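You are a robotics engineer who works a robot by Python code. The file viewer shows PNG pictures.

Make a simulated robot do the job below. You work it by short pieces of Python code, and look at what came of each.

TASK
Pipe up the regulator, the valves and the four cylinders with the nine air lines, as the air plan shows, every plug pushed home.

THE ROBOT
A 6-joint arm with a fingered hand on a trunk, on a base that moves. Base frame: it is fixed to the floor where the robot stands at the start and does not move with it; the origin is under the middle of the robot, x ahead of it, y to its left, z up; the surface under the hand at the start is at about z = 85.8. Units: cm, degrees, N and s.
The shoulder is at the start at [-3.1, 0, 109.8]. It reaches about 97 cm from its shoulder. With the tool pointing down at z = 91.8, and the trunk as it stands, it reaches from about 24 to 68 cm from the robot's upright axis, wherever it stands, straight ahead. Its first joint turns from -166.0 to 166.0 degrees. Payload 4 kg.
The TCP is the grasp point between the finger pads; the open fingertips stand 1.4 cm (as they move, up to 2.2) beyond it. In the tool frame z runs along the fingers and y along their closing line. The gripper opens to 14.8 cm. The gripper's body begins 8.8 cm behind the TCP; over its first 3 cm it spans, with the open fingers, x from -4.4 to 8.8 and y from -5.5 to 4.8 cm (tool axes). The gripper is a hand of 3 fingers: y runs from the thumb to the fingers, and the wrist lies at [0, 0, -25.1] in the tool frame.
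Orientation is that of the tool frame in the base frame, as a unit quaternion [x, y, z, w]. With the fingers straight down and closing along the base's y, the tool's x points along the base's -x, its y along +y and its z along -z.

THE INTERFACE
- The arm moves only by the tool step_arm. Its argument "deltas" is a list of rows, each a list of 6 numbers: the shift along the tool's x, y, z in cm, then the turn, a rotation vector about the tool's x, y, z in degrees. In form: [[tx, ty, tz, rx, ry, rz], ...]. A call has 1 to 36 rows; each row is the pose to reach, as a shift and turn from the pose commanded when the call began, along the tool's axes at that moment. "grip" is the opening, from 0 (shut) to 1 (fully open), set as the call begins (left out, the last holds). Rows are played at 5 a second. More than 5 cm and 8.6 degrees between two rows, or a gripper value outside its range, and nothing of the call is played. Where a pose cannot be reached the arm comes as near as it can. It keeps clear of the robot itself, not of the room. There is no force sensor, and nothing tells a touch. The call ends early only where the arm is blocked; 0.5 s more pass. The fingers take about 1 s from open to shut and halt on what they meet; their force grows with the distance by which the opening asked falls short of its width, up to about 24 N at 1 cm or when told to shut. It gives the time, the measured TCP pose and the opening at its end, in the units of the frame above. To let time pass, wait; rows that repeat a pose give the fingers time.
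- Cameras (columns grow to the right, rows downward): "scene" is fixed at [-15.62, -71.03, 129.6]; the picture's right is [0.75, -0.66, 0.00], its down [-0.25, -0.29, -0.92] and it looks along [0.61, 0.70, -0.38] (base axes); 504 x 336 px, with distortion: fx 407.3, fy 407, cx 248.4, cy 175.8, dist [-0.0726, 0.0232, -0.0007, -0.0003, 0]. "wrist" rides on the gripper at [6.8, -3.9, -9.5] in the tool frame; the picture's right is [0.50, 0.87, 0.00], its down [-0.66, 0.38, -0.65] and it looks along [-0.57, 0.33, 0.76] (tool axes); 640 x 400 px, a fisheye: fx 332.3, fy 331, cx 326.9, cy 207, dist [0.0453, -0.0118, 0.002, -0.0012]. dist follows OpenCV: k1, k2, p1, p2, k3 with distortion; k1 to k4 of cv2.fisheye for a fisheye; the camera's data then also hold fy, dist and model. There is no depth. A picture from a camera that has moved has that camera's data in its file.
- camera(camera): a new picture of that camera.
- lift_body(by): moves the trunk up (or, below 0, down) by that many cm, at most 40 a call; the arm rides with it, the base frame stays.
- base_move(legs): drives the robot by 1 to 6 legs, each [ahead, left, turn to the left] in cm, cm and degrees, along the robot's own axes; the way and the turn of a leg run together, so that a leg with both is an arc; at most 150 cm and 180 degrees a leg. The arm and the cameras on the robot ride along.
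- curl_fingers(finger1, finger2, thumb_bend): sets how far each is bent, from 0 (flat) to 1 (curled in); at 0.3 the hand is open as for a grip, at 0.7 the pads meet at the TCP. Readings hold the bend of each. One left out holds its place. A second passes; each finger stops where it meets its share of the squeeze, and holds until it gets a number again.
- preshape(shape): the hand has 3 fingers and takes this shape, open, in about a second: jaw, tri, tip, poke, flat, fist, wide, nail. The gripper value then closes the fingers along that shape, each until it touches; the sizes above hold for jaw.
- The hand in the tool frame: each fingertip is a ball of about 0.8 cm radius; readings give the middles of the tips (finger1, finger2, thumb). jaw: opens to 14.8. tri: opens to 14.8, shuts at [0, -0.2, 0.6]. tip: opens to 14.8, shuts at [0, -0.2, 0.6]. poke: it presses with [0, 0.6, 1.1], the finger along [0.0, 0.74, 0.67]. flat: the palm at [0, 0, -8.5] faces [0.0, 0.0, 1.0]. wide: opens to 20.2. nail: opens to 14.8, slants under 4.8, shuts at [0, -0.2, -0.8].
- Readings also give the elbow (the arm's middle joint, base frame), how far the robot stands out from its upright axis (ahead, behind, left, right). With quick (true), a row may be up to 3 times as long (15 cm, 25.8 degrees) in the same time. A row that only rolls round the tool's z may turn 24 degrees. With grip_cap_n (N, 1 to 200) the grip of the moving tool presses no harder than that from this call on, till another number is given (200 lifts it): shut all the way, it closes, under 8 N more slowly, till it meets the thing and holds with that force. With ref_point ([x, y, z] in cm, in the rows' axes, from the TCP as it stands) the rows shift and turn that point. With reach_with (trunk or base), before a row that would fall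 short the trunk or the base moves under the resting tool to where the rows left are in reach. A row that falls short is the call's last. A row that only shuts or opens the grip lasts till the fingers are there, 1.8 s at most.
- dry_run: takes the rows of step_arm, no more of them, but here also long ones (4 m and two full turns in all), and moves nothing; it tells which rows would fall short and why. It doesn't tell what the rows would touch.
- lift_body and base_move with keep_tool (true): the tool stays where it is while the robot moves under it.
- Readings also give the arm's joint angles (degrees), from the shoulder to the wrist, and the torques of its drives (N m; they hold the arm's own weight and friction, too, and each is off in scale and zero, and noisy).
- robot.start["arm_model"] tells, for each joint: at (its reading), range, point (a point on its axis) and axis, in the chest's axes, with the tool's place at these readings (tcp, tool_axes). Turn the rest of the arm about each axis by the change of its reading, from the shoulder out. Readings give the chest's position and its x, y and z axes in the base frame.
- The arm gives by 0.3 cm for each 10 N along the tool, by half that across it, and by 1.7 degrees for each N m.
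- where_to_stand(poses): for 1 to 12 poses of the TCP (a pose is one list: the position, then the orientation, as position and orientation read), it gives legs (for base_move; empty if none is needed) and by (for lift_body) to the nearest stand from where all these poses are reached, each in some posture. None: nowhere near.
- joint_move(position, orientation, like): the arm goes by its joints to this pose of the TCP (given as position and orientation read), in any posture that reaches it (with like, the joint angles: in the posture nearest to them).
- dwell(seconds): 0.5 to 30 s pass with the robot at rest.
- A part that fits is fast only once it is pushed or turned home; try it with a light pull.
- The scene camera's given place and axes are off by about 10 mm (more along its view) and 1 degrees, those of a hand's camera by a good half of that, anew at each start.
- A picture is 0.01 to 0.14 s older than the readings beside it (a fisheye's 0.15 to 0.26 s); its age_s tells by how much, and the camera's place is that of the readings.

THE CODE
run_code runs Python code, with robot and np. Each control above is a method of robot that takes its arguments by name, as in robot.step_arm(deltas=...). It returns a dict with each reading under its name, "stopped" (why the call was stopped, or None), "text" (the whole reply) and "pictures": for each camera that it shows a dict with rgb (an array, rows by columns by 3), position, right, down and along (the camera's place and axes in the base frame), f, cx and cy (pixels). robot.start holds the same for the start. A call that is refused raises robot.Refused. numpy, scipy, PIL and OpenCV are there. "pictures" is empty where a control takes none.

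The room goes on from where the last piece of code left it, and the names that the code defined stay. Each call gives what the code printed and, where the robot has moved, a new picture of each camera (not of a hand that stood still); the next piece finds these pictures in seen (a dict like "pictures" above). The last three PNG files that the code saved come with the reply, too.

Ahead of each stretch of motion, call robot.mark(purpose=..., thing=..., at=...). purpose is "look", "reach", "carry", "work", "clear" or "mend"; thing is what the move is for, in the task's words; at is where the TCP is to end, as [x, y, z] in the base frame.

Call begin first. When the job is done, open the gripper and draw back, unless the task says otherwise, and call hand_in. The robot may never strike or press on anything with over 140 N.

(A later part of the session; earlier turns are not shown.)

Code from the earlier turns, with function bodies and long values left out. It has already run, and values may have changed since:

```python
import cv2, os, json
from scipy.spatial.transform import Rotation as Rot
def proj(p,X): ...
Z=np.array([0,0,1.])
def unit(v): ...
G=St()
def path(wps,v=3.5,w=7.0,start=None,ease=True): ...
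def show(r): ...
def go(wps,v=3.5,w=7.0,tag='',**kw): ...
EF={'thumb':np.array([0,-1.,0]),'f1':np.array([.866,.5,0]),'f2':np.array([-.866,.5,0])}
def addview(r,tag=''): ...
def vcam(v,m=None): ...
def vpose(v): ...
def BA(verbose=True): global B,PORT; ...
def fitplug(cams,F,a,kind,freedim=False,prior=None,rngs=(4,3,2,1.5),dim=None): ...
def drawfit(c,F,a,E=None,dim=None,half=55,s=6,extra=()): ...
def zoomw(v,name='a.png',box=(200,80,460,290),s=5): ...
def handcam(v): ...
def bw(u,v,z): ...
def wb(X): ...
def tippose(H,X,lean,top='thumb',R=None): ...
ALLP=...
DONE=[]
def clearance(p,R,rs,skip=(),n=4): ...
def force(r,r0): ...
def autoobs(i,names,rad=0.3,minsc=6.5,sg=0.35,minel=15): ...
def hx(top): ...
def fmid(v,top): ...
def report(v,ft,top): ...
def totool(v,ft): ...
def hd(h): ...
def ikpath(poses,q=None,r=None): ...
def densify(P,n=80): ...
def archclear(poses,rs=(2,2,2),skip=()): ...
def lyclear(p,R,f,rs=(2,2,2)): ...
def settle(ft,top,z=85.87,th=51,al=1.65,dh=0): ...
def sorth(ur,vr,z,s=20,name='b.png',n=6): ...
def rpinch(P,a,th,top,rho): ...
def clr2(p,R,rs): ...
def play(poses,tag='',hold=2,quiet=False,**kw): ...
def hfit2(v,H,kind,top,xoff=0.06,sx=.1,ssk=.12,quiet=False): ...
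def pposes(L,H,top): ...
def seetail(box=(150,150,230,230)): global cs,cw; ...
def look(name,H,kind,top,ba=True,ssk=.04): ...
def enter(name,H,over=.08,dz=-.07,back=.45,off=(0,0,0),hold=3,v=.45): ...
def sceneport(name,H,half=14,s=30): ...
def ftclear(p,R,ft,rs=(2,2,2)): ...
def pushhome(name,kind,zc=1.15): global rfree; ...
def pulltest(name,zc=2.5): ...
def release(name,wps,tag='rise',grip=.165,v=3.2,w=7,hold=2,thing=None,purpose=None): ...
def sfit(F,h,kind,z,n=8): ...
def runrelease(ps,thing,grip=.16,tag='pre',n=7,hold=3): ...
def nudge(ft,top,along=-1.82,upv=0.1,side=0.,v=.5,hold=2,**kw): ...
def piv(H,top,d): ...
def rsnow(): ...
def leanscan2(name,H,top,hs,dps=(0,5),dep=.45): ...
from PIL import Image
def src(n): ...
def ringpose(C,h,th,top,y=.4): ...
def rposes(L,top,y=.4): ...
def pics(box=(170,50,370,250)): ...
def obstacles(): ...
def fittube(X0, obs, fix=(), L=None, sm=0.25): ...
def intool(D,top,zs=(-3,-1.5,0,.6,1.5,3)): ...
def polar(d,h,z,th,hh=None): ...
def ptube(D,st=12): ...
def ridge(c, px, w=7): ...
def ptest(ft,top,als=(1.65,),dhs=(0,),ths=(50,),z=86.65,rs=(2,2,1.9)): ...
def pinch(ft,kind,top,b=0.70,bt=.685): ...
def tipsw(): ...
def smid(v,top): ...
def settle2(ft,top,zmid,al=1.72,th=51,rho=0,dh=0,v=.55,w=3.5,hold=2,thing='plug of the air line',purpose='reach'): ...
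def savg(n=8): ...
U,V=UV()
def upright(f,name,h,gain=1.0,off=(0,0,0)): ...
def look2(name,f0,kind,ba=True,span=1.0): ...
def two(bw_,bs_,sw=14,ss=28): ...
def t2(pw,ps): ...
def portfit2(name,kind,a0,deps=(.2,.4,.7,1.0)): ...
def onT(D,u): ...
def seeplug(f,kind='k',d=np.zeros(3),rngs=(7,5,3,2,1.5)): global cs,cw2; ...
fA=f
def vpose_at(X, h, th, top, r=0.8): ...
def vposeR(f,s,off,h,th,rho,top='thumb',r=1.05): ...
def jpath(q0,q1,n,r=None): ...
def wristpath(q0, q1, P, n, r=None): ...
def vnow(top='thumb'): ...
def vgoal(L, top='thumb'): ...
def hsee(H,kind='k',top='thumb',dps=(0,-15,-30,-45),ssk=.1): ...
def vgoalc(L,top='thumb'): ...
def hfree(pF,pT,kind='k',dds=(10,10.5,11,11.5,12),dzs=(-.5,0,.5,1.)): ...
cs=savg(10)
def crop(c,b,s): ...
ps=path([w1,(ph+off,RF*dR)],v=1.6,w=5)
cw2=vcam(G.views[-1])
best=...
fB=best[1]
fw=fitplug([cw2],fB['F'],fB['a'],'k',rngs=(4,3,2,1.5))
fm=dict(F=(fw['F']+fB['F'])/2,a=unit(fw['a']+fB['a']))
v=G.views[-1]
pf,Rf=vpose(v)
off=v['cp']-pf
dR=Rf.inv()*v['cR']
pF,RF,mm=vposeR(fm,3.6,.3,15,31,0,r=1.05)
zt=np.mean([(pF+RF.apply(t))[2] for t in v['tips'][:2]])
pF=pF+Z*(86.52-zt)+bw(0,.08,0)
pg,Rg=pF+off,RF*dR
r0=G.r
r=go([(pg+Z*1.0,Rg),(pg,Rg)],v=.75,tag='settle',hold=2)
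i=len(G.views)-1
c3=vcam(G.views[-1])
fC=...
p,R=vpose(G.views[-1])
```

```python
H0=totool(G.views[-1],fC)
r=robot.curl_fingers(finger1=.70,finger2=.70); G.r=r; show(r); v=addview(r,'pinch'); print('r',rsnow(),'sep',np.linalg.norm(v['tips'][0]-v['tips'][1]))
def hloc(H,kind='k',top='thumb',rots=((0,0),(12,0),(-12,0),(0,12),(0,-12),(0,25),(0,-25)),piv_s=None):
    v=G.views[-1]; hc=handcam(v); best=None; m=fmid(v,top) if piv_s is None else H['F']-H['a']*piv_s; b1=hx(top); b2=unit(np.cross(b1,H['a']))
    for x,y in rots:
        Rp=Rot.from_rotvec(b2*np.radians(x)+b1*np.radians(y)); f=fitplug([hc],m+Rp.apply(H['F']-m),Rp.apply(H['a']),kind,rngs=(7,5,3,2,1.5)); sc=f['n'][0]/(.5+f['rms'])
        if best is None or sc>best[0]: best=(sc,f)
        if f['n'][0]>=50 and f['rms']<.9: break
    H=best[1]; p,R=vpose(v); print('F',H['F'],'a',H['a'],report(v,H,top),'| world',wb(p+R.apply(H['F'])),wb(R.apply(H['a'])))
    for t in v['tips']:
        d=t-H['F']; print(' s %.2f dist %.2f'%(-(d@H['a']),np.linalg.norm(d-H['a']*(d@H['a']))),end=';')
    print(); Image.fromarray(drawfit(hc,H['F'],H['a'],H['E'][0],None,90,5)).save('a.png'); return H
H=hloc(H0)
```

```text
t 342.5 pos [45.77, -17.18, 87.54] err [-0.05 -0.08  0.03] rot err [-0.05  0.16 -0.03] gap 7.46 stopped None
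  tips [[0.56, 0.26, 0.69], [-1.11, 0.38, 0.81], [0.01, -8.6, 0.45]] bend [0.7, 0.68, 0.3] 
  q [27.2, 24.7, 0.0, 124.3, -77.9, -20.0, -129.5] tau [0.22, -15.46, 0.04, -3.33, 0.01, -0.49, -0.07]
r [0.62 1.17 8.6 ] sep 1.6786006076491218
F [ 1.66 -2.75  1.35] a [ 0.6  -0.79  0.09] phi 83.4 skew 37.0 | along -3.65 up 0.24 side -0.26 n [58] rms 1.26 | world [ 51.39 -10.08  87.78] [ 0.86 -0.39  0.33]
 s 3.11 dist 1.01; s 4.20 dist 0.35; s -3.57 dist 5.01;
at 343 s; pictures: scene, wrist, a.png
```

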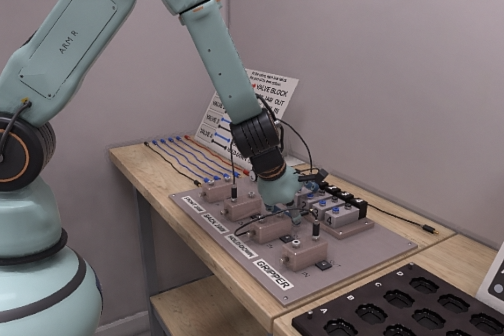

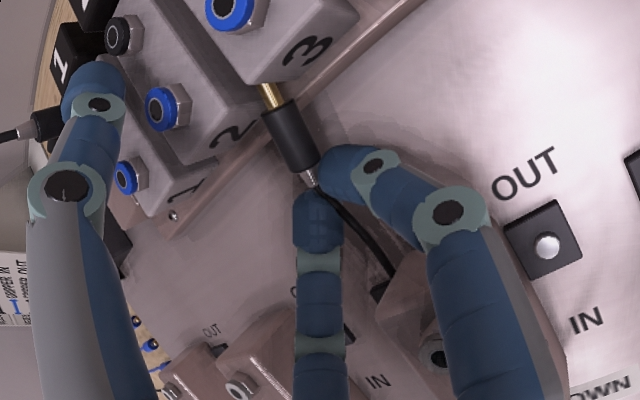

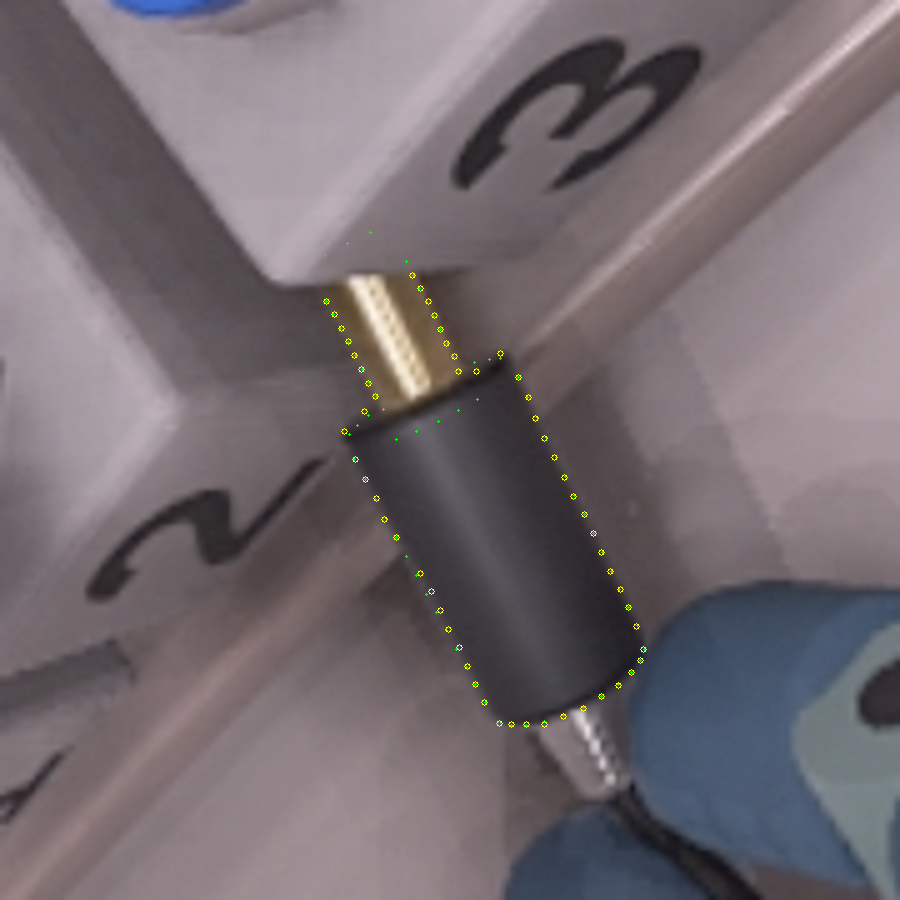

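```python
v=G.views[-1]; hc=handcam(v)
im=zoomw(v,None,(285,140,375,240),11)
def tr(X): q=(proj(hc,np.array(X,float))-[285,140]+.5)*11-.5; return (int(q[0]),int(q[1]))
im2=im.copy()
for t in v['tips'][:2]:
    d=unit(t-hc['position']); b1=unit(np.cross(d,[0,0,1.])); b2=np.cross(d,b1)
    for k in range(72): cv2.circle(im2,tr(t+.8*(b1*np.cos(k*.0873)+b2*np.sin(k*.0873))),1,(0,255,0),-1)
m=fmid(v,'thumb'); p,R=vpose(v); upw=R.inv().apply(Z); aw=R.inv().apply(hd(5))
for o,col in ((-.45,(255,0,0)),(0,(255,255,0)),(.45,(0,255,255))):
    for s in np.arange(-.8,.81,.2): cv2.circle(im2,tr(m+upw*o+aw*s),3,col,-1)
Image.fromarray(np.hstack([im,im2])).save('a.png')
```

```text
at 343 s; pictures: a.png
```

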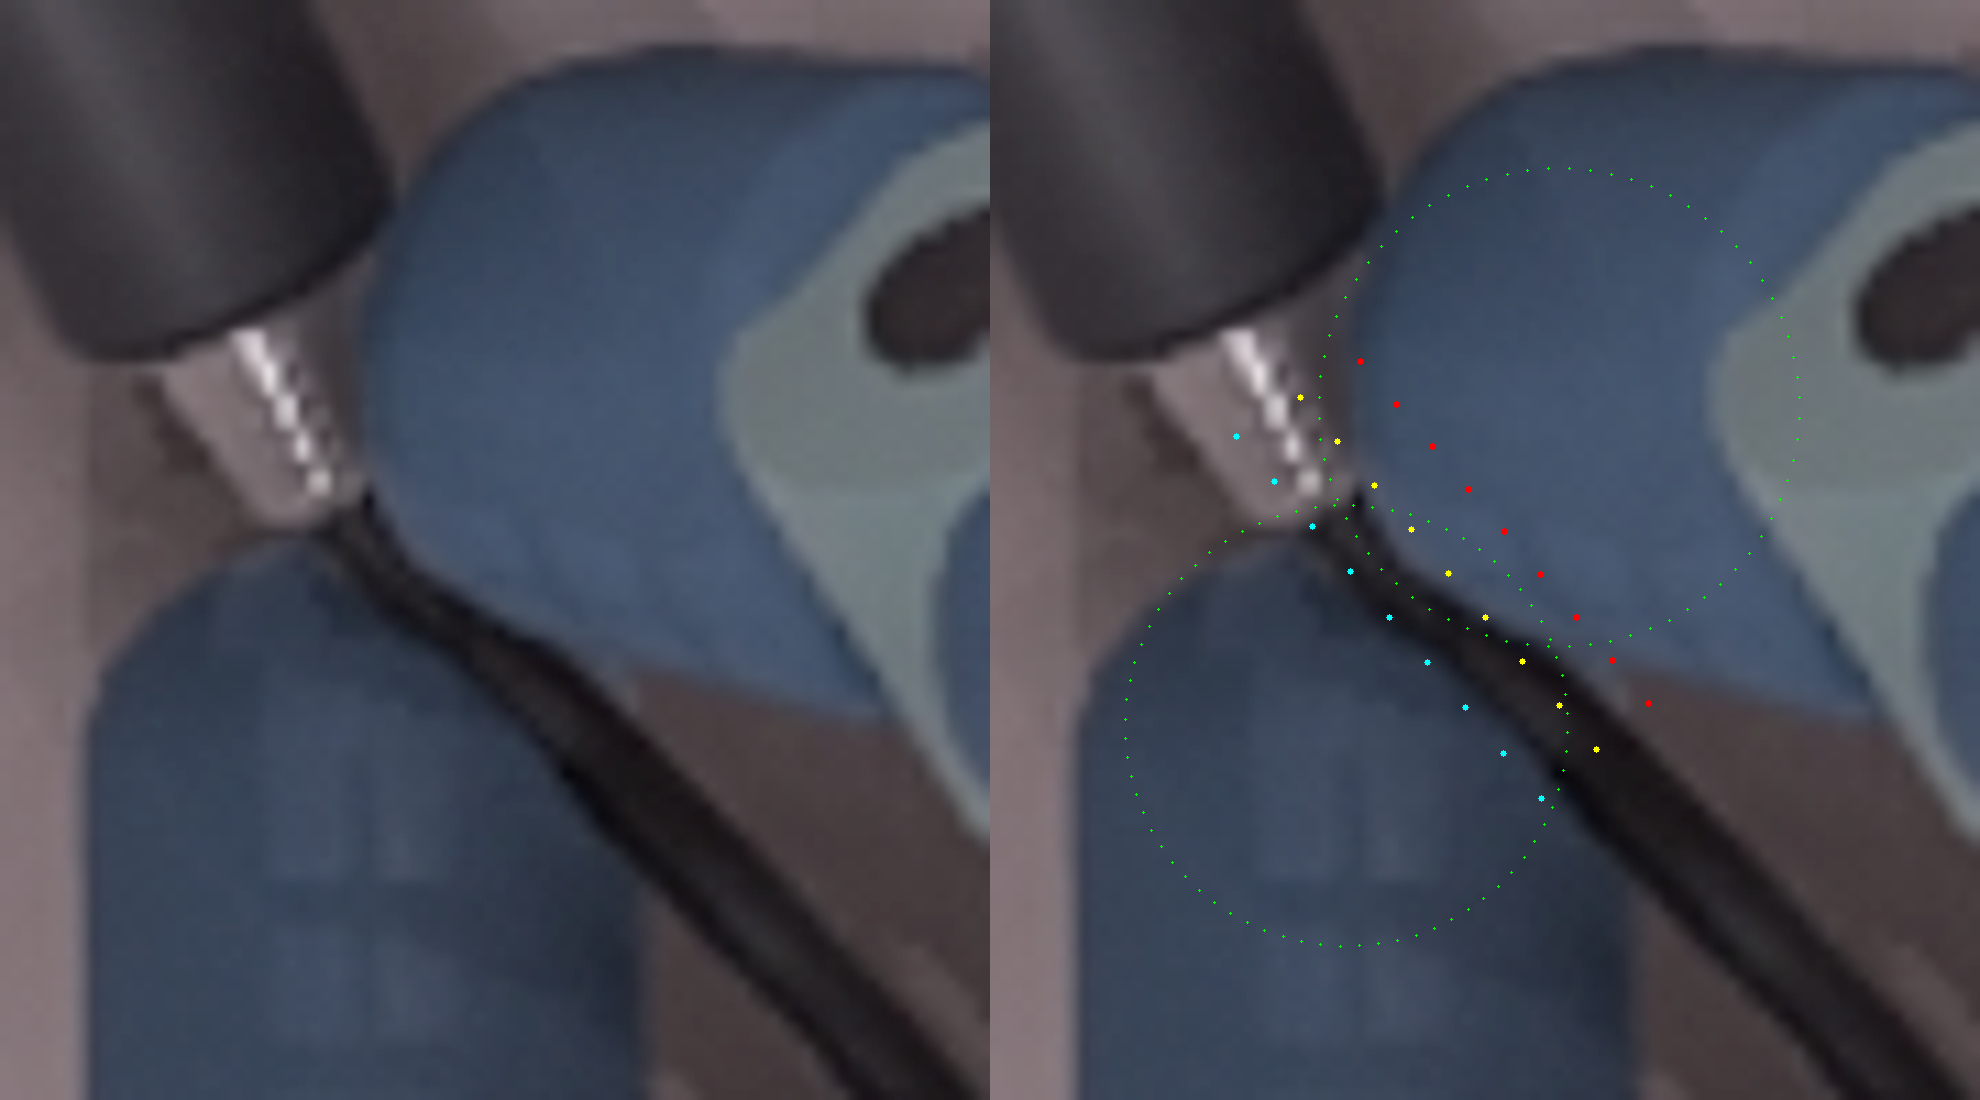

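```python
p,R=vpose(G.views[-1]); print(wb(p+R.apply(smid(G.views[-1],'thumb'))))
wps=vgoalc([(48.05,-9.5,87.9,13,35),(48.1,-9.9,89.5,8,45)])
ps=path(wps,v=.6,w=3.2)
for p,R in ps: print(np.round(wb(p-off),2),clearance(p-off,R,(.62,1.17,8.6),n=2,skip=('board',)),archclear([(p-off,R)],(1,1.2,8.6))[0][:2])
print(np.round(ikpath(ps)[:,3:7]))
```

```text
[48.12 -9.24 86.71]
[48.05 -9.26 87.74] [(0.23, 'f1.0', 'HD'), (0.5, 'th.2', 'c_v2k')] (3.1, 'th.2')
[47.94 -9.42 88.28] [(0.17, 'f1.0', 'HD'), (1.05, 'f1.0', 'c_HDout')] (3.1, 'th.2')
[47.88 -9.57 88.81] [(0.27, 'f1.0', 'HD'), (1.16, 'f1.0', 'c_HDout')] (3.2, 'th.2')
[47.84 -9.69 89.27] [(0.32, 'f1.1', 'HD'), (1.24, 'f1.0', 'c_HDout')] (3.5, 'th.2')
[47.81 -9.81 89.7 ] [(0.36, 'f1.1', 'HD'), (1.23, 'f1.0', 'c_HDout')] (3.9, 'th.2')
[47.8  -9.9  90.09] [(0.43, 'f1.1', 'HD'), (1.21, 'f1.0', 'c_HDout')] (4.3, 'th.2')
[47.8  -9.94 90.26] [(0.47, 'f1.1', 'HD'), (1.2, 'f1.1', 'c_HDout')] (4.5, 'th.2')
[[ 125.  -75.  -21. -133.]
 [ 126.  -70.  -22. -137.]
 [ 128.  -64.  -24. -142.]
 [ 130.  -56.  -26. -149.]
 [ 131.  -50.  -30. -154.]
 [ 133.  -45.  -33. -159.]
 [ 134.  -42.  -34. -160.]]
at 343 s; pictures: none, as the robot has not moved
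```

```python
robot.mark(purpose='mend',thing='lift the black plug by its tube',at=ps[-1][0].tolist())
r=play(ps,tag='lift',hold=2); tipsw(); v=G.views[-1]; print('sep',np.linalg.norm(v['tips'][0]-v['tips'][1]))
H1=hloc(H,rots=[(x,y) for y in (0,-15,15,-30,30,-45,45) for x in (0,15,-15,30,-30)]); pics()
cs=savg(8); Image.fromarray(crop(cs,(250,175,340,235),13)).save('s.png')
```

```text
t 344.4 pos [45.42, -17.88, 90.12] err [ 0.04 -0.06 -0.19] rot err [ 0.03  0.05 -0.05] gap 7.65 stopped None
  tips [[0.92, 0.55, 0.75], [-0.92, 0.38, 0.58], [0.01, -8.6, 0.45]] bend [0.68, 0.69, 0.3] 
  q [29.6, 22.8, 0.0, 133.8, -42.3, -34.6, -160.5] tau [1.42, -15.43, -0.34, -3.81, 0.1, -0.73, 0.04]
tips [[48.02, -10.9, 89.28], [47.76, -9.08, 89.52], [54.07, -9.12, 95.98]]
sep 1.855640051303054
F [ 0.91 -2.4   3.01] a [ 0.25 -0.71  0.66] phi 47.5 skew 14.2 | along -3.81 up -0.20 side -0.03 n [55] rms 0.92 | world [ 51.67 -10.38  89.78] [ 0.99 -0.11  0.04]
 s 3.59 dist 0.97; s 4.03 dist 0.87; s -2.53 dist 6.28;
at 345 s; pictures: scene, wrist, a.png, w.png, s.png
```

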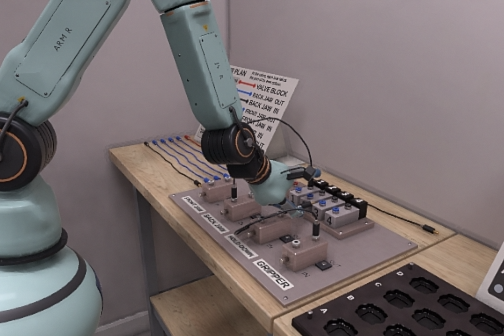

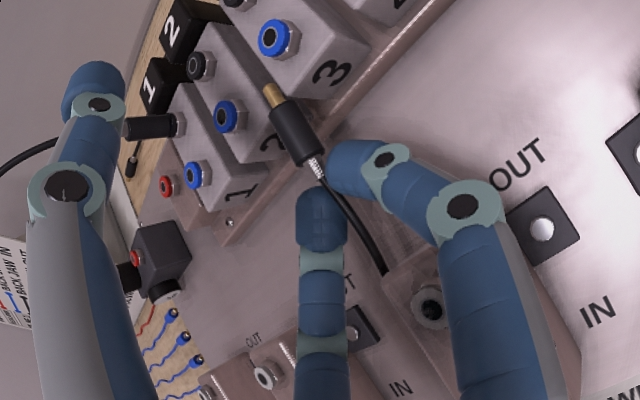

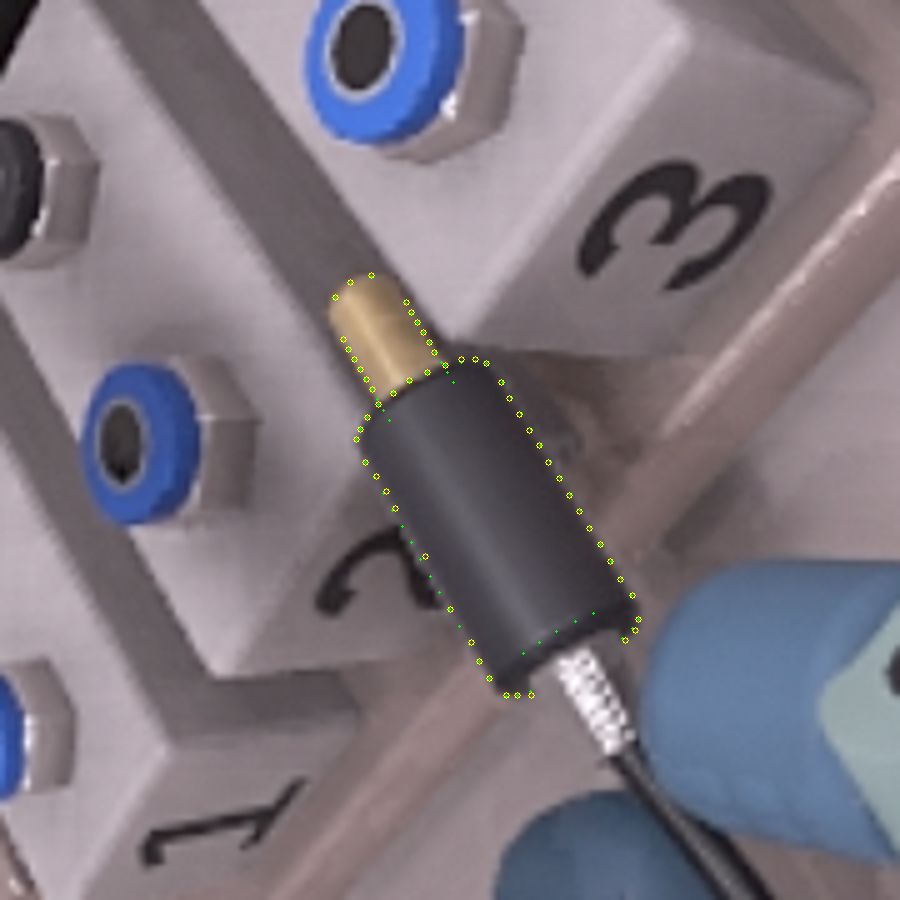

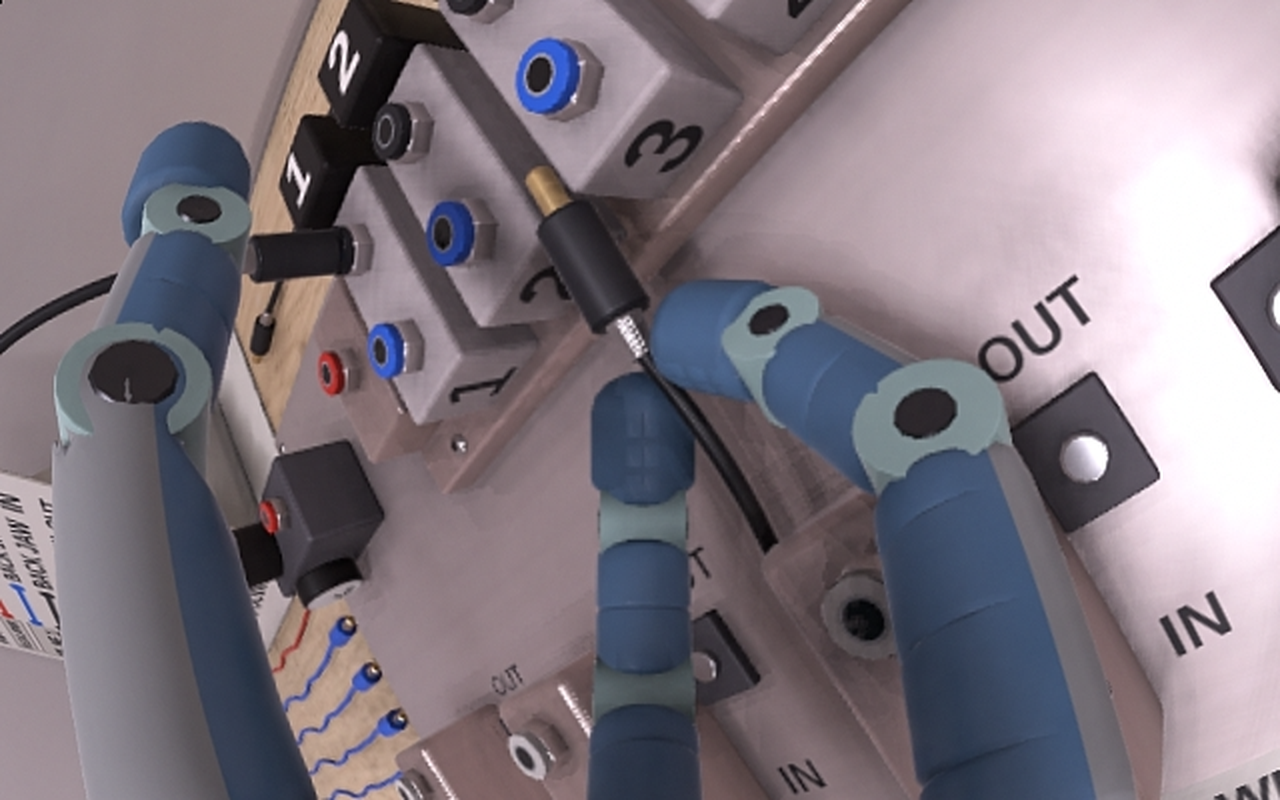

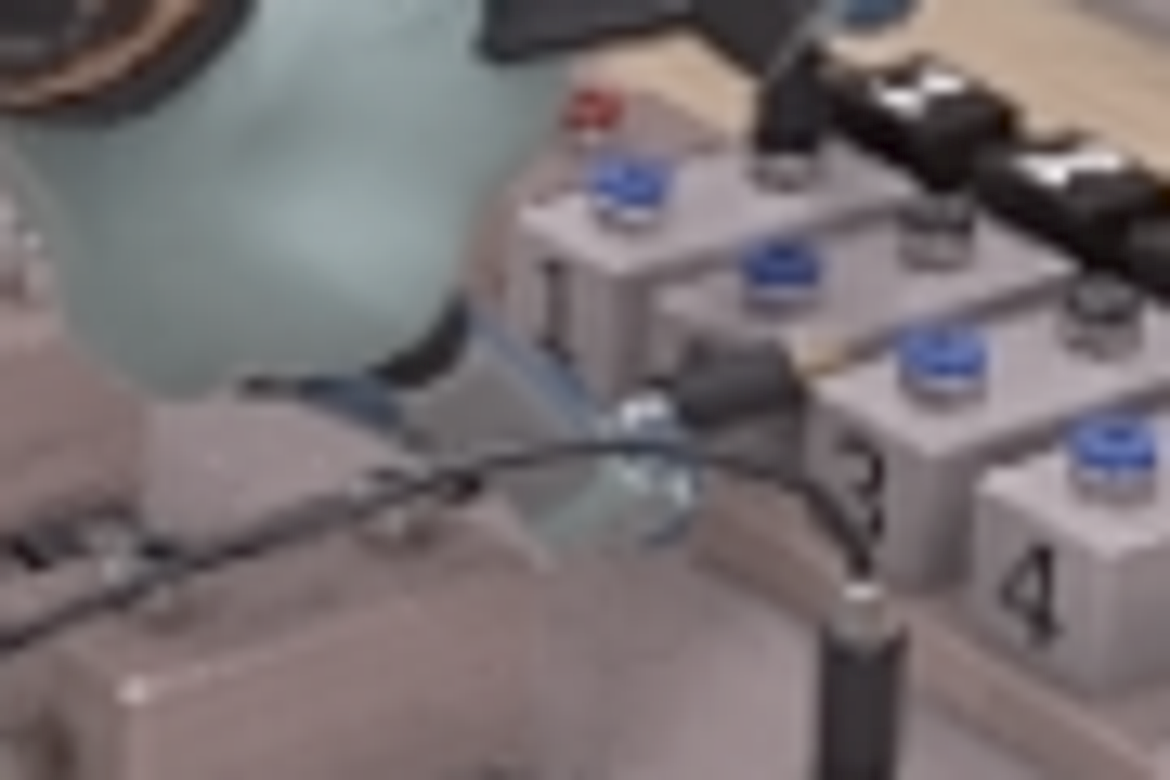

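```python
wps=vgoalc([(47.8,-10.1,90.3,7,47),(47.7,-10.3,91.8,4,50)])
ps=path(wps,v=.65,w=3.2)
for p,R in ps: print(np.round(wb(p-off),2),clearance(p-off,R,(1.07,1.0,8.6),n=1,skip=('board',)))
print(np.round(ikpath(ps)[-1]))
robot.mark(purpose='mend',thing='lift the black plug by its tube',at=ps[-1][0].tolist())
r=play(ps,tag='lift',hold=1); v=G.views[-1]; print('sep',np.linalg.norm(v['tips'][0]-v['tips'][1]))
H=hloc(H1,rots=[(x,y) for y in (0,-12,12,-24,24) for x in (0,10,-10)])
```

```text
[ 47.73 -10.02  90.57] [(0.66, 'f1.1', 'HD')]
[ 47.63 -10.13  91.14] [(0.95, 'f1.1', 'HD')]
[ 47.55 -10.22  91.73] [(1.33, 'f1.1', 'HD')]
[ 47.5  -10.29  92.32] [(1.66, 'f1.1', 'c_HDout')]
[ 47.49 -10.31  92.58] [(1.78, 'f1.1', 'c_HDout')]
[  29.   20.    0.  137.  -34.  -39. -165.    0.]
t 346.2 pos [45.01, -18.18, 92.49] err [-0.01 -0.05 -0.15] rot err [0.27 0.2  0.18] gap 7.65 stopped None
  tips [[0.92, 0.55, 0.75], [-0.92, 0.38, 0.58], [0.01, -8.6, 0.45]] bend [0.69, 0.69, 0.3] 
  q [29.7, 20.1, 0.0, 137.4, -34.9, -39.1, -164.2] tau [0.64, -14.51, -0.02, -3.65, 0.19, -0.83, -0.02]
sep 1.855640051303054
F [ 0.67 -2.45  3.09] a [ 0.19 -0.73  0.66] phi 47.6 skew 10.8 | along -3.84 up -0.18 side -0.05 n [52] rms 0.74 | world [ 51.37 -10.75  92.46] [ 0.99 -0.11  0.13]
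 s 3.68 dist 1.00; s 4.01 dist 0.85; s -2.59 dist 6.20;
at 346 s; pictures: scene, wrist, a.png
```

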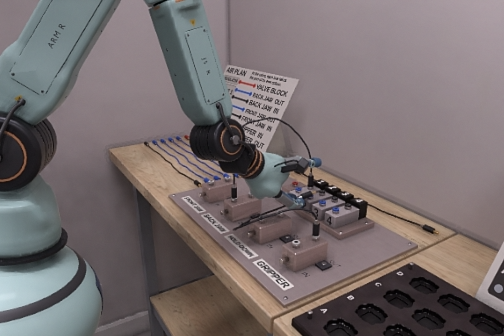

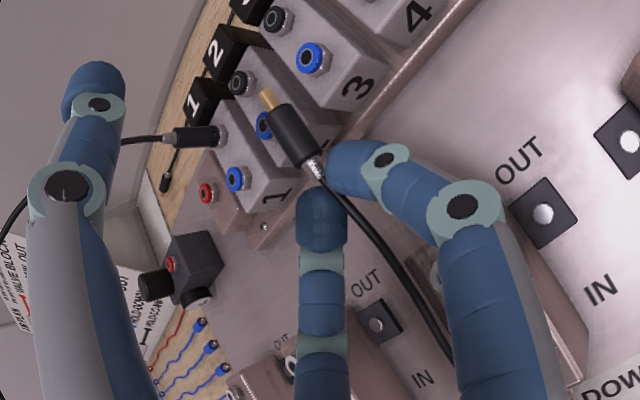

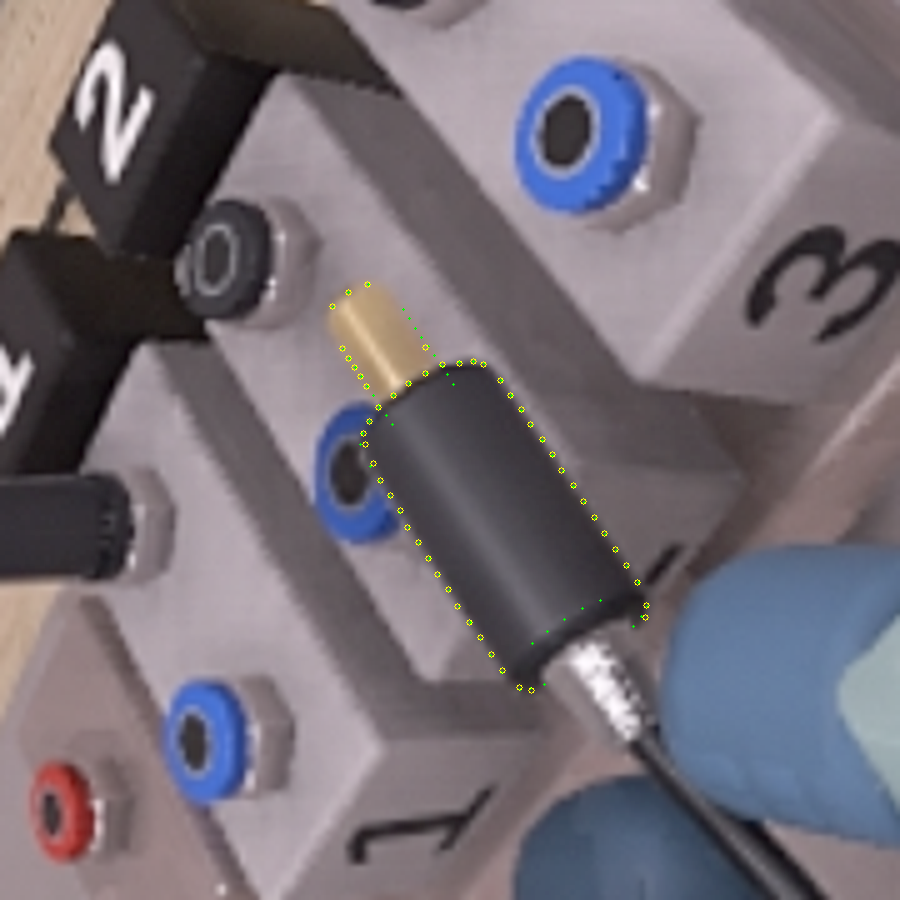

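```python
r=go([(G.p+Z*1.8+U*.6,G.R)],v=.9,tag='lift',hold=0,quiet=True)
r=robot.curl_fingers(thumb_bend=.70); G.r=r; show(r); v=addview(r,'ring'); print('r',rsnow(),'sep',np.linalg.norm(v['tips'][0]-v['tips'][1])); pics()
cs=savg(8); Image.fromarray(crop(cs,(250,165,340,225),13)).save('s.png'); zoomw(v,'a.png',(260,90,400,220),7)
```

```text
t 348.7 pos [45.6, -18.25, 94.42] err [-0.01 -0.02 -0.02] rot err [0.27 0.2  0.18] gap 0.93 stopped None
  tips [[0.92, 0.55, 0.75], [-0.92, 0.38, 0.58], [-0.02, -1.91, 0.84]] bend [0.69, 0.69, 0.67] 
  q [29.6, 17.4, 0.0, 136.3, -37.7, -36.1, -160.7] tau [1.28, -14.43, -0.08, -3.88, 0.14, -0.86, -0.03]
r [1.07 1.   1.91] sep 1.855640051303054
at 349 s; pictures: scene, wrist, w.png, s.png, a.png
```

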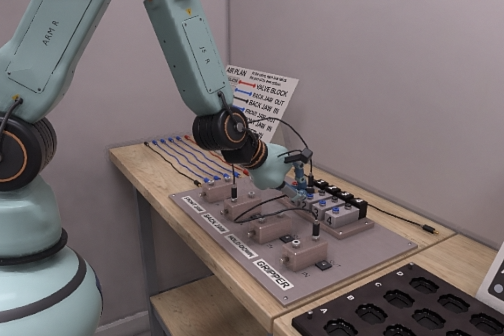

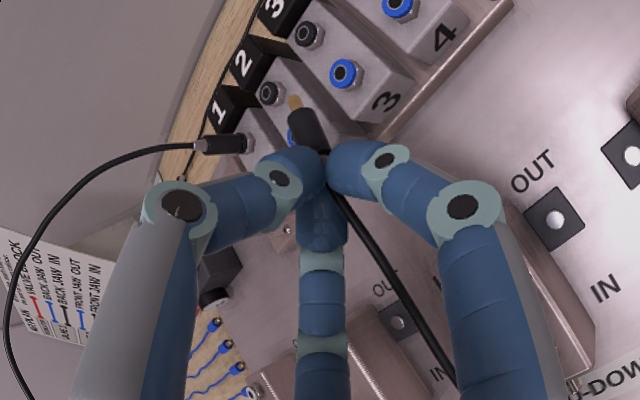

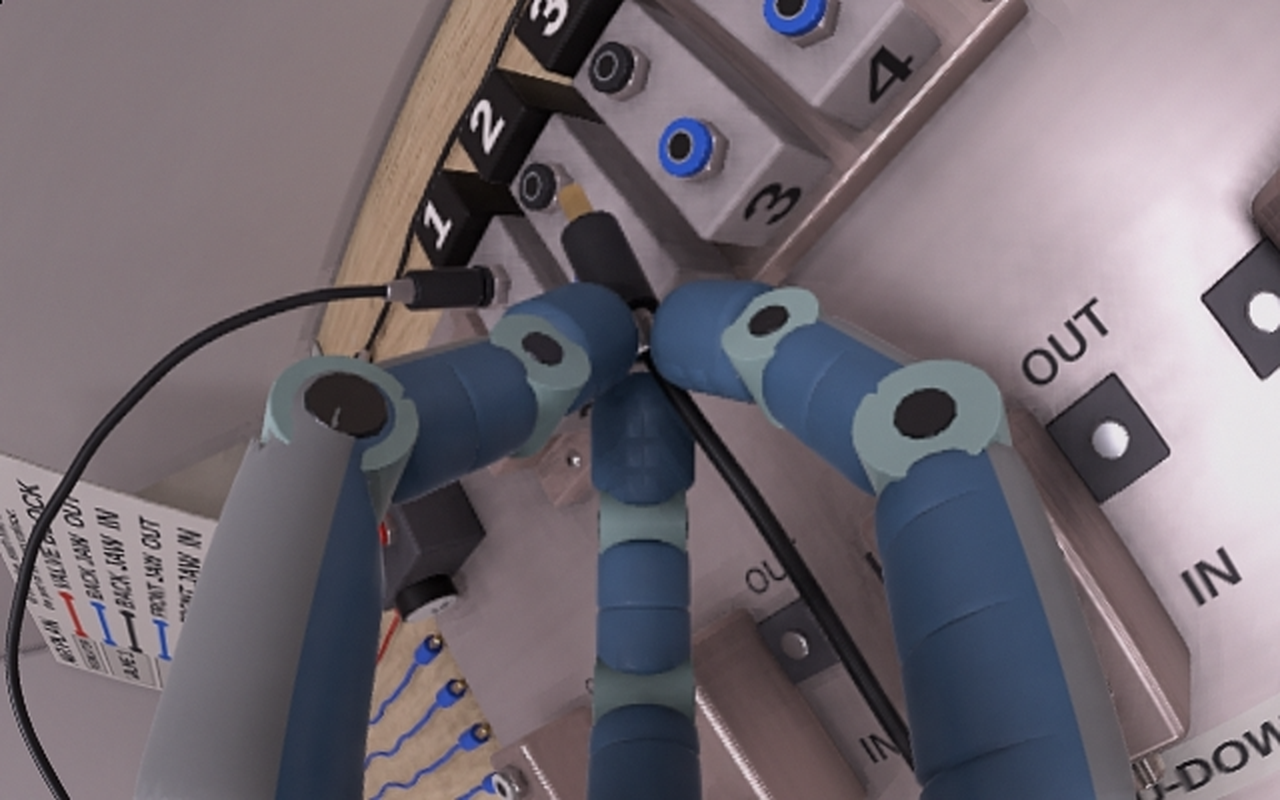

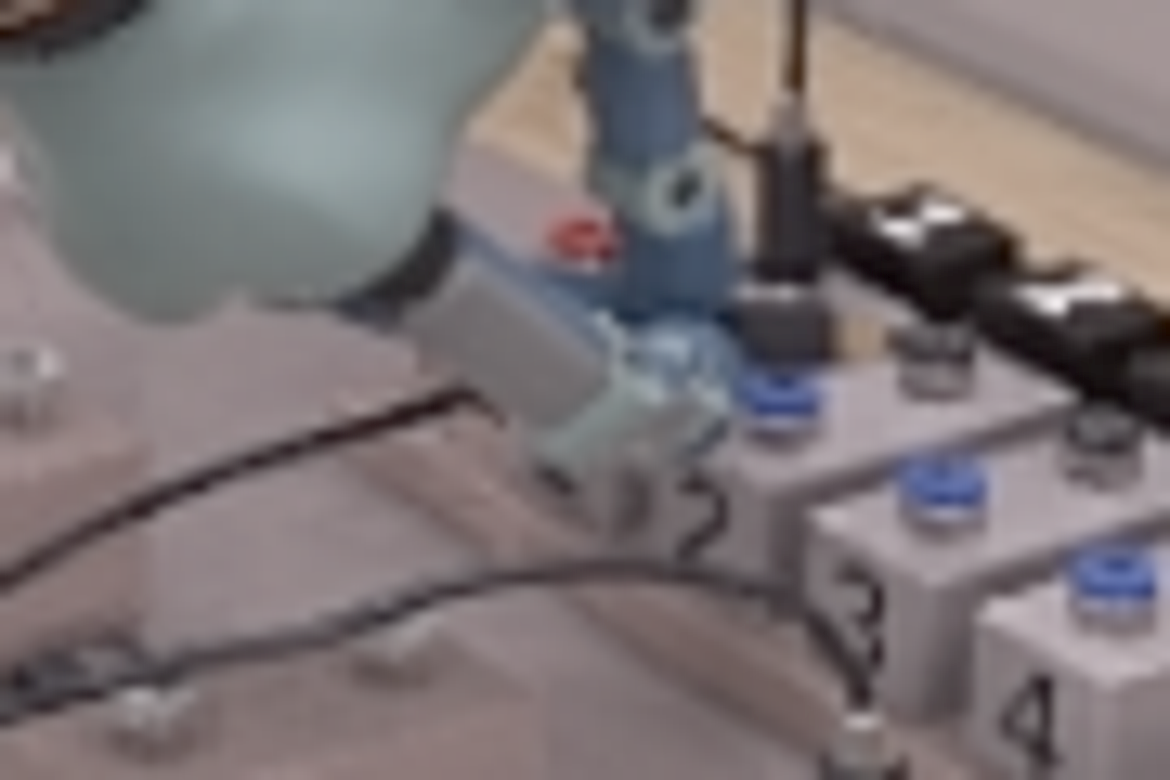

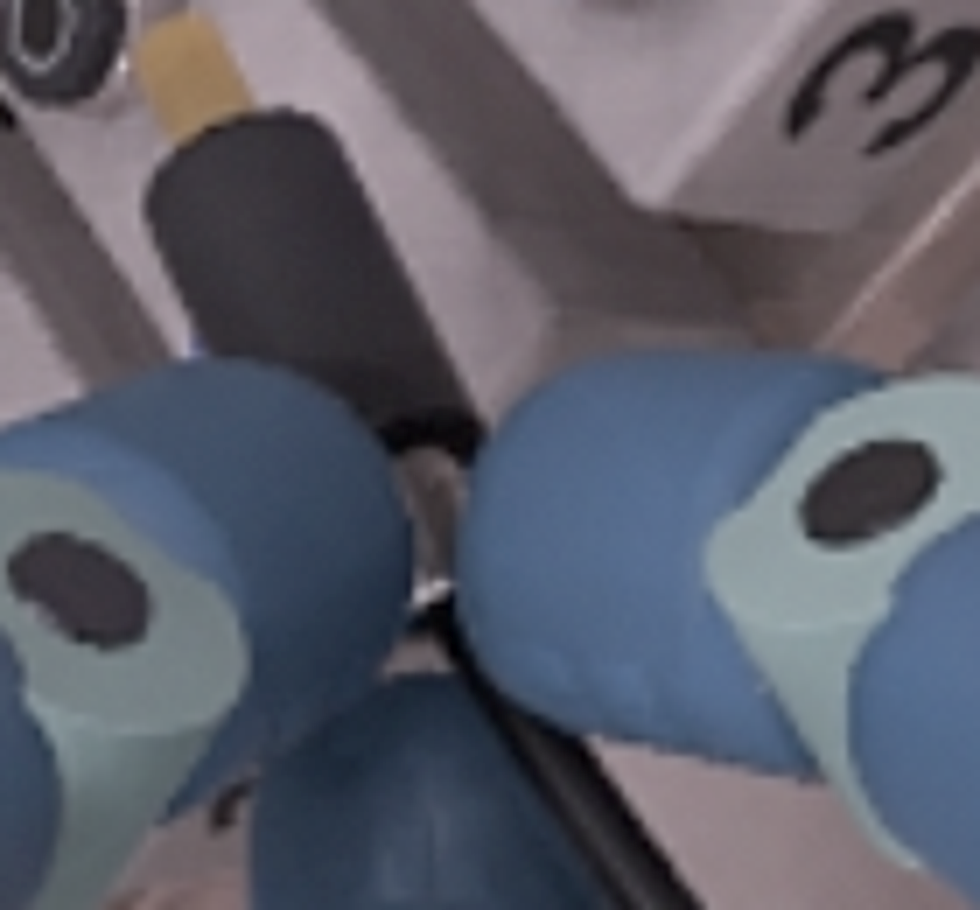

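```python
rc=robot.camera(camera='wrist'); print({k:rc[k] for k in rc if k in('time_s','fingertips','bend')})
H2=hloc(H,rots=[(x,y) for y in (-12,12,0,-24,24) for x in (0,10,-10)])
```

```text
{}
F [ 0.66 -1.77  3.58] a [ 0.15 -0.53  0.83] phi 32.6 skew 8.6 | along -3.71 up -0.31 side 0.10 n [43] rms 0.45 | world [ 51.94 -10.74  93.46] [ 0.99 -0.08 -0.13]
 s 3.55 dist 0.91; s 3.87 dist 1.03; s 2.30 dist 1.63;
at 349 s; pictures: a.png
```

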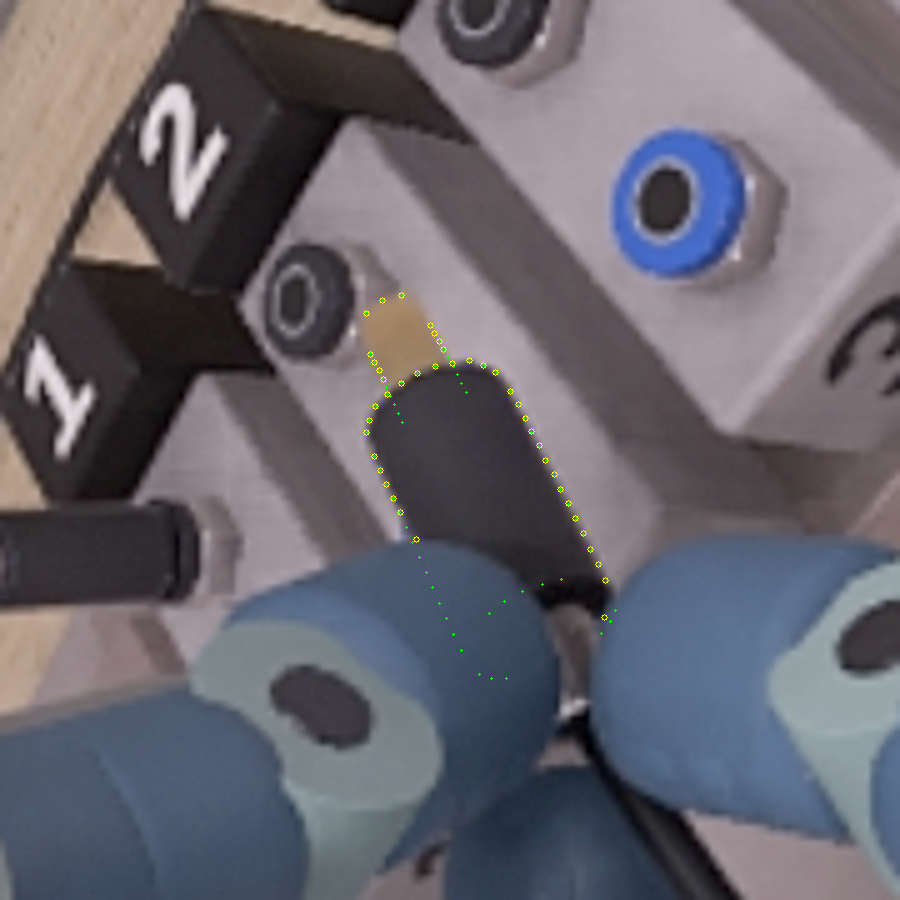

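```python
rc=robot.camera(camera='wrist'); print(rc['text'][:300]); 
vv=dict(w=rc['pictures']['wrist']); Image.fromarray(np.hstack([zoomw(G.views[-1],None,(260,90,400,220),6),zoomw(vv,None,(260,90,400,220),6)])).save('a.png')
```

```text
taken
at 349 s; pictures: a.png
```

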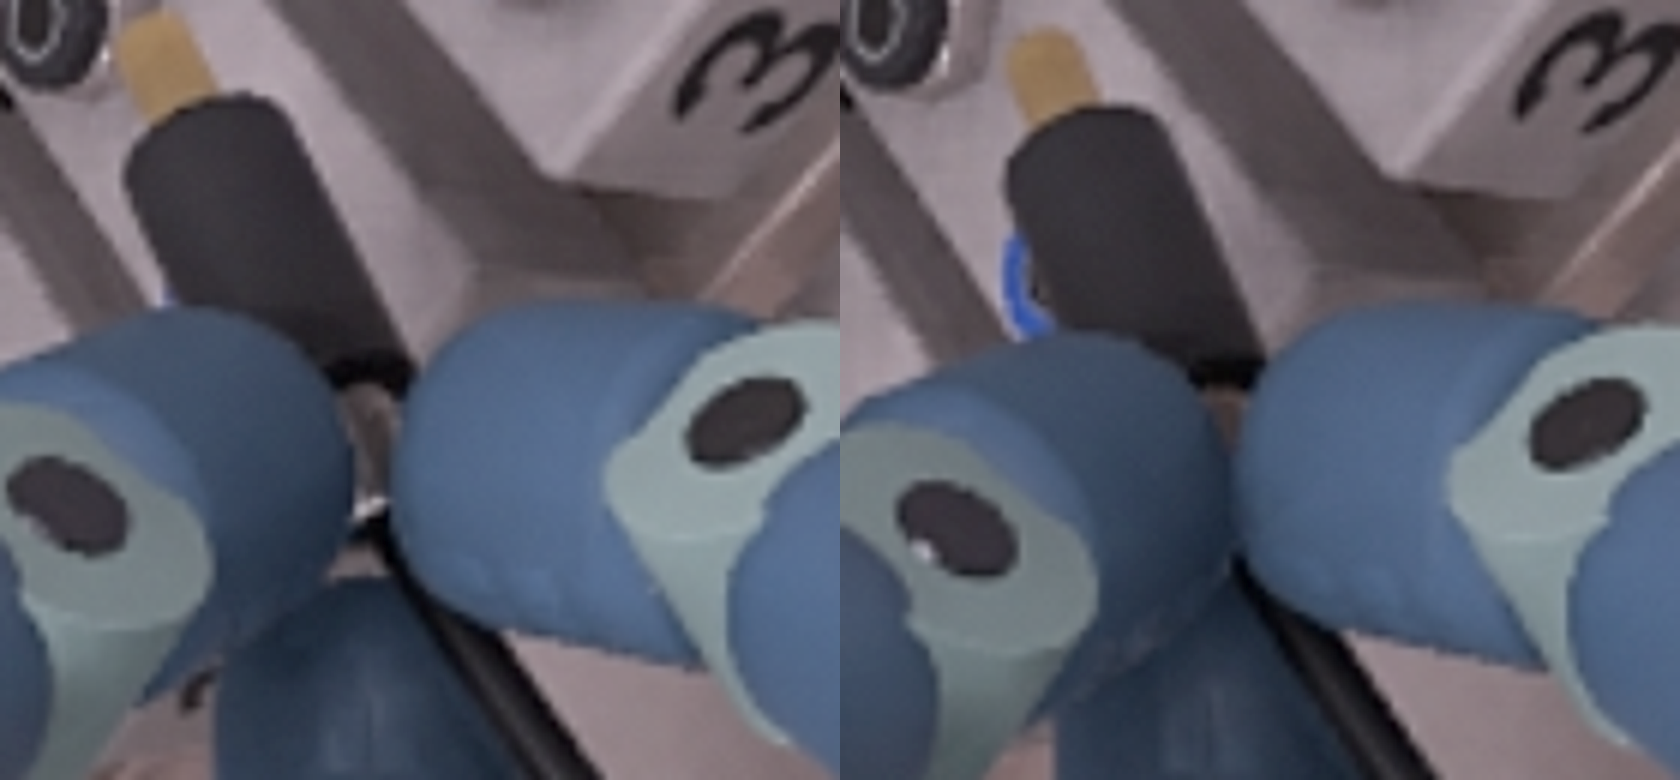

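```python
Hs=dict(F=fmid(G.views[-1],'thumb')+np.array([.5,-1.35,3.45]),a=unit([.13,-.3,.94]))
pT,RT=tippose(Hs,PORT['v3k']+Z*2.8,hd(-35),'thumb')
qn=np.array(G.r['joint angles']); qt=ikpath([(pT,RT)],q=[22,40,0,65,3,80,-150])[-1]; print(qt,wb(pT),clearance(pT,RT,(1,1,1.2),n=3))
pa=G.p.copy(); pe=pT+off
ps=wristpath(qn,qt[:7],lambda t:pa+(pe-pa)*t+Z*np.sin(np.pi*t)*1.2,14)
for p,R in ps:
    e=R.apply(unit(EF['thumb'])); z=R.apply(Z); print(np.round(wb(p),1),'hd %.0f th %.0f zhd %.0f'%(np.degrees(np.arctan2(e@V,e@U)),np.degrees(np.arccos(-z[2])),np.degrees(np.arctan2(z@V,z@U))),'nose',np.round(wb(p+R.apply(Hs['F']+Hs['a']*1.2)),1),clearance(p,R,(1,1,1.3),n=1),archclear([(p,R)],(1,1,1.3))[0][:2])
print(np.round(ikpath(ps))); print(max(np.degrees((a[1].inv()*b[1]).magnitude()) for a,b in zip(ps,ps[1:])),np.degrees((G.R.inv()*ps[0][1]).magnitude()))
```

```text
[  27.4    47.49    0.     49.48   16.66   89.89 -164.06    0.  ] [ 57.21 -12.84  99.11] [(6.14, 'wrist', 'wall'), (6.46, 'th.2', 'c_v3k'), (6.46, 'th.2', 'sol3')]
[ 48.4 -10.5  94.8] hd 4 th 48 zhd 2 nose [ 53.1 -11.   92.2] [(4.05, 'f1.1', 'c_HDout')] (7.2, 'f2.0')
[ 49.1 -10.7  95.4] hd 3 th 44 zhd -3 nose [ 53.6 -11.5  92.6] [(4.39, 'f1.2', 'c_v3b')] (7.6, 'palm')
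[ 49.8 -10.9  96.1] hd 1 th 40 zhd -9 nose [ 54.1 -12.1  92.9] [(4.47, 'f2.2', 'c_v2b')] (7.5, 'th.1')
[ 50.5 -11.1  96.6] hd -3 th 36 zhd -14 nose [ 54.4 -12.5  93.2] [(4.68, 'f2.2', 'c_v2b')] (7.3, 'th.1')
[ 51.2 -11.3  97.2] hd -7 th 32 zhd -19 nose [ 54.7 -13.   93.4] [(4.96, 'f2.2', 'c_v3b')] (6.9, 'f2.1')
[ 51.9 -11.5  97.6] hd -12 th 27 zhd -24 nose [ 55.  -13.3  93.6] [(5.24, 'f2.2', 'c_v3b')] (6.3, 'f2.1')
[ 52.6 -11.7  98. ] hd -17 th 22 zhd -29 nose [ 55.2 -13.6  93.7] [(5.58, 'f2.2', 'c_v3b')] (5.7, 'f2.1')
[ 53.3 -11.9  98.3] hd -21 th 16 zhd -33 nose [ 55.4 -13.7  93.7] [(5.91, 'f2.2', 'c_v3b')] (4.8, 'f2.0')
[ 54.  -12.1  98.6] hd -26 th 10 zhd -35 nose [ 55.6 -13.7  93.7] [(6.21, 'f2.2', 'c_v3b')] (4.3, 'f2.0')
[ 54.7 -12.3  98.8] hd -30 th 4 zhd -31 nose [ 55.8 -13.6  93.7] [(6.39, 'f2.1', 'P_v1k')] (4.2, 'f2.0')
[ 55.4 -12.5  98.9] hd -33 th 3 zhd 110 nose [ 56.  -13.4  93.6] [(6.55, 'th.2', 'c_v3k')] (4.6, 'f2.0')
[ 56.1 -12.6  99.1] hd -35 th 10 zhd 121 nose [ 56.3 -13.1  93.6] [(6.52, 'th.2', 'c_v3k')] (5.2, 'f2.1')
[ 56.8 -12.8  99.1] hd -35 th 16 zhd 121 nose [ 56.6 -12.8  93.7] [(6.49, 'th.2', 'c_v3k')] (5.6, 'f2.1')
[ 57.1 -12.9  99.2] hd -35 th 19 zhd 120 nose [ 56.8 -12.6  93.8] [(6.22, 'wrist', 'wall')] (5.9, 'f2.1')
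[[  28.   16.    0.  135.  -35.  -31. -161.    0.]
 [  25.   14.    0.  132.  -31.  -21. -161.    0.]
 [  22.   13.    0.  129.  -27.  -11. -161.    0.]
 [  21.   13.    0.  124.  -25.   -2. -160.    0.]
 [  19.   14.    0.  119.  -19.    8. -162.    0.]
 [  19.   15.    0.  113.  -14.   18. -162.    0.]
 [  18.   18.    0.  106.  -10.   27. -162.    0.]
 [  19.   21.    0.   99.   -6.   37. -163.    0.]
 [  20.   24.    0.   91.   -2.   47. -163.    0.]
 [  21.   28.    0.   83.    2.   56. -163.    0.]
 [  23.   33.    0.   74.    6.   66. -163.    0.]
 [  25.   38.    0.   65.   11.   76. -164.    0.]
 [  27.   44.    0.   55.   15.   86. -164.    0.]
 [  28.   47.    0.   50.   17.   90. -164.    0.]]
7.316557521345339 2.970505602276753
at 349 s; pictures: none, as the robot has not moved
```

```python
robot.mark(purpose='carry',thing='black air line from GRIPPER OUT to valve 3 black',at=ps[-1][0].tolist())
r=play(ps,tag='hover',hold=3); v=G.views[-1]; print('r',rsnow(),'sep',np.linalg.norm(v['tips'][0]-v['tips'][1]))
i=len(G.views)-1; t=autoobs(i,[k for k in ALLP if k not in DONE],.25,minel=12); BA(False); pics((200,50,400,250)); zoomw(v,'a.png',(260,70,420,220),6)
```

```text
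t 352.8 pos [54.26, -22.22, 99.09] err [ 0.08  0.01 -0.08] rot err [0.1  0.46 0.19] gap 0.05 stopped None
  tips [[0.92, 0.55, 0.75], [-0.92, 0.38, 0.58], [0.05, -0.76, 0.51]] bend [0.69, 0.69, 0.7] 
  q [27.5, 47.7, 0.0, 49.1, 16.6, 90.5, -164.0] tau [1.86, -26.0, -0.18, -7.15, 0.16, 0.09, 0.03]
r [1.07 1.   0.76] sep 1.855640051303054
at 353 s; pictures: scene, wrist, w.png, s.png, a.png
```

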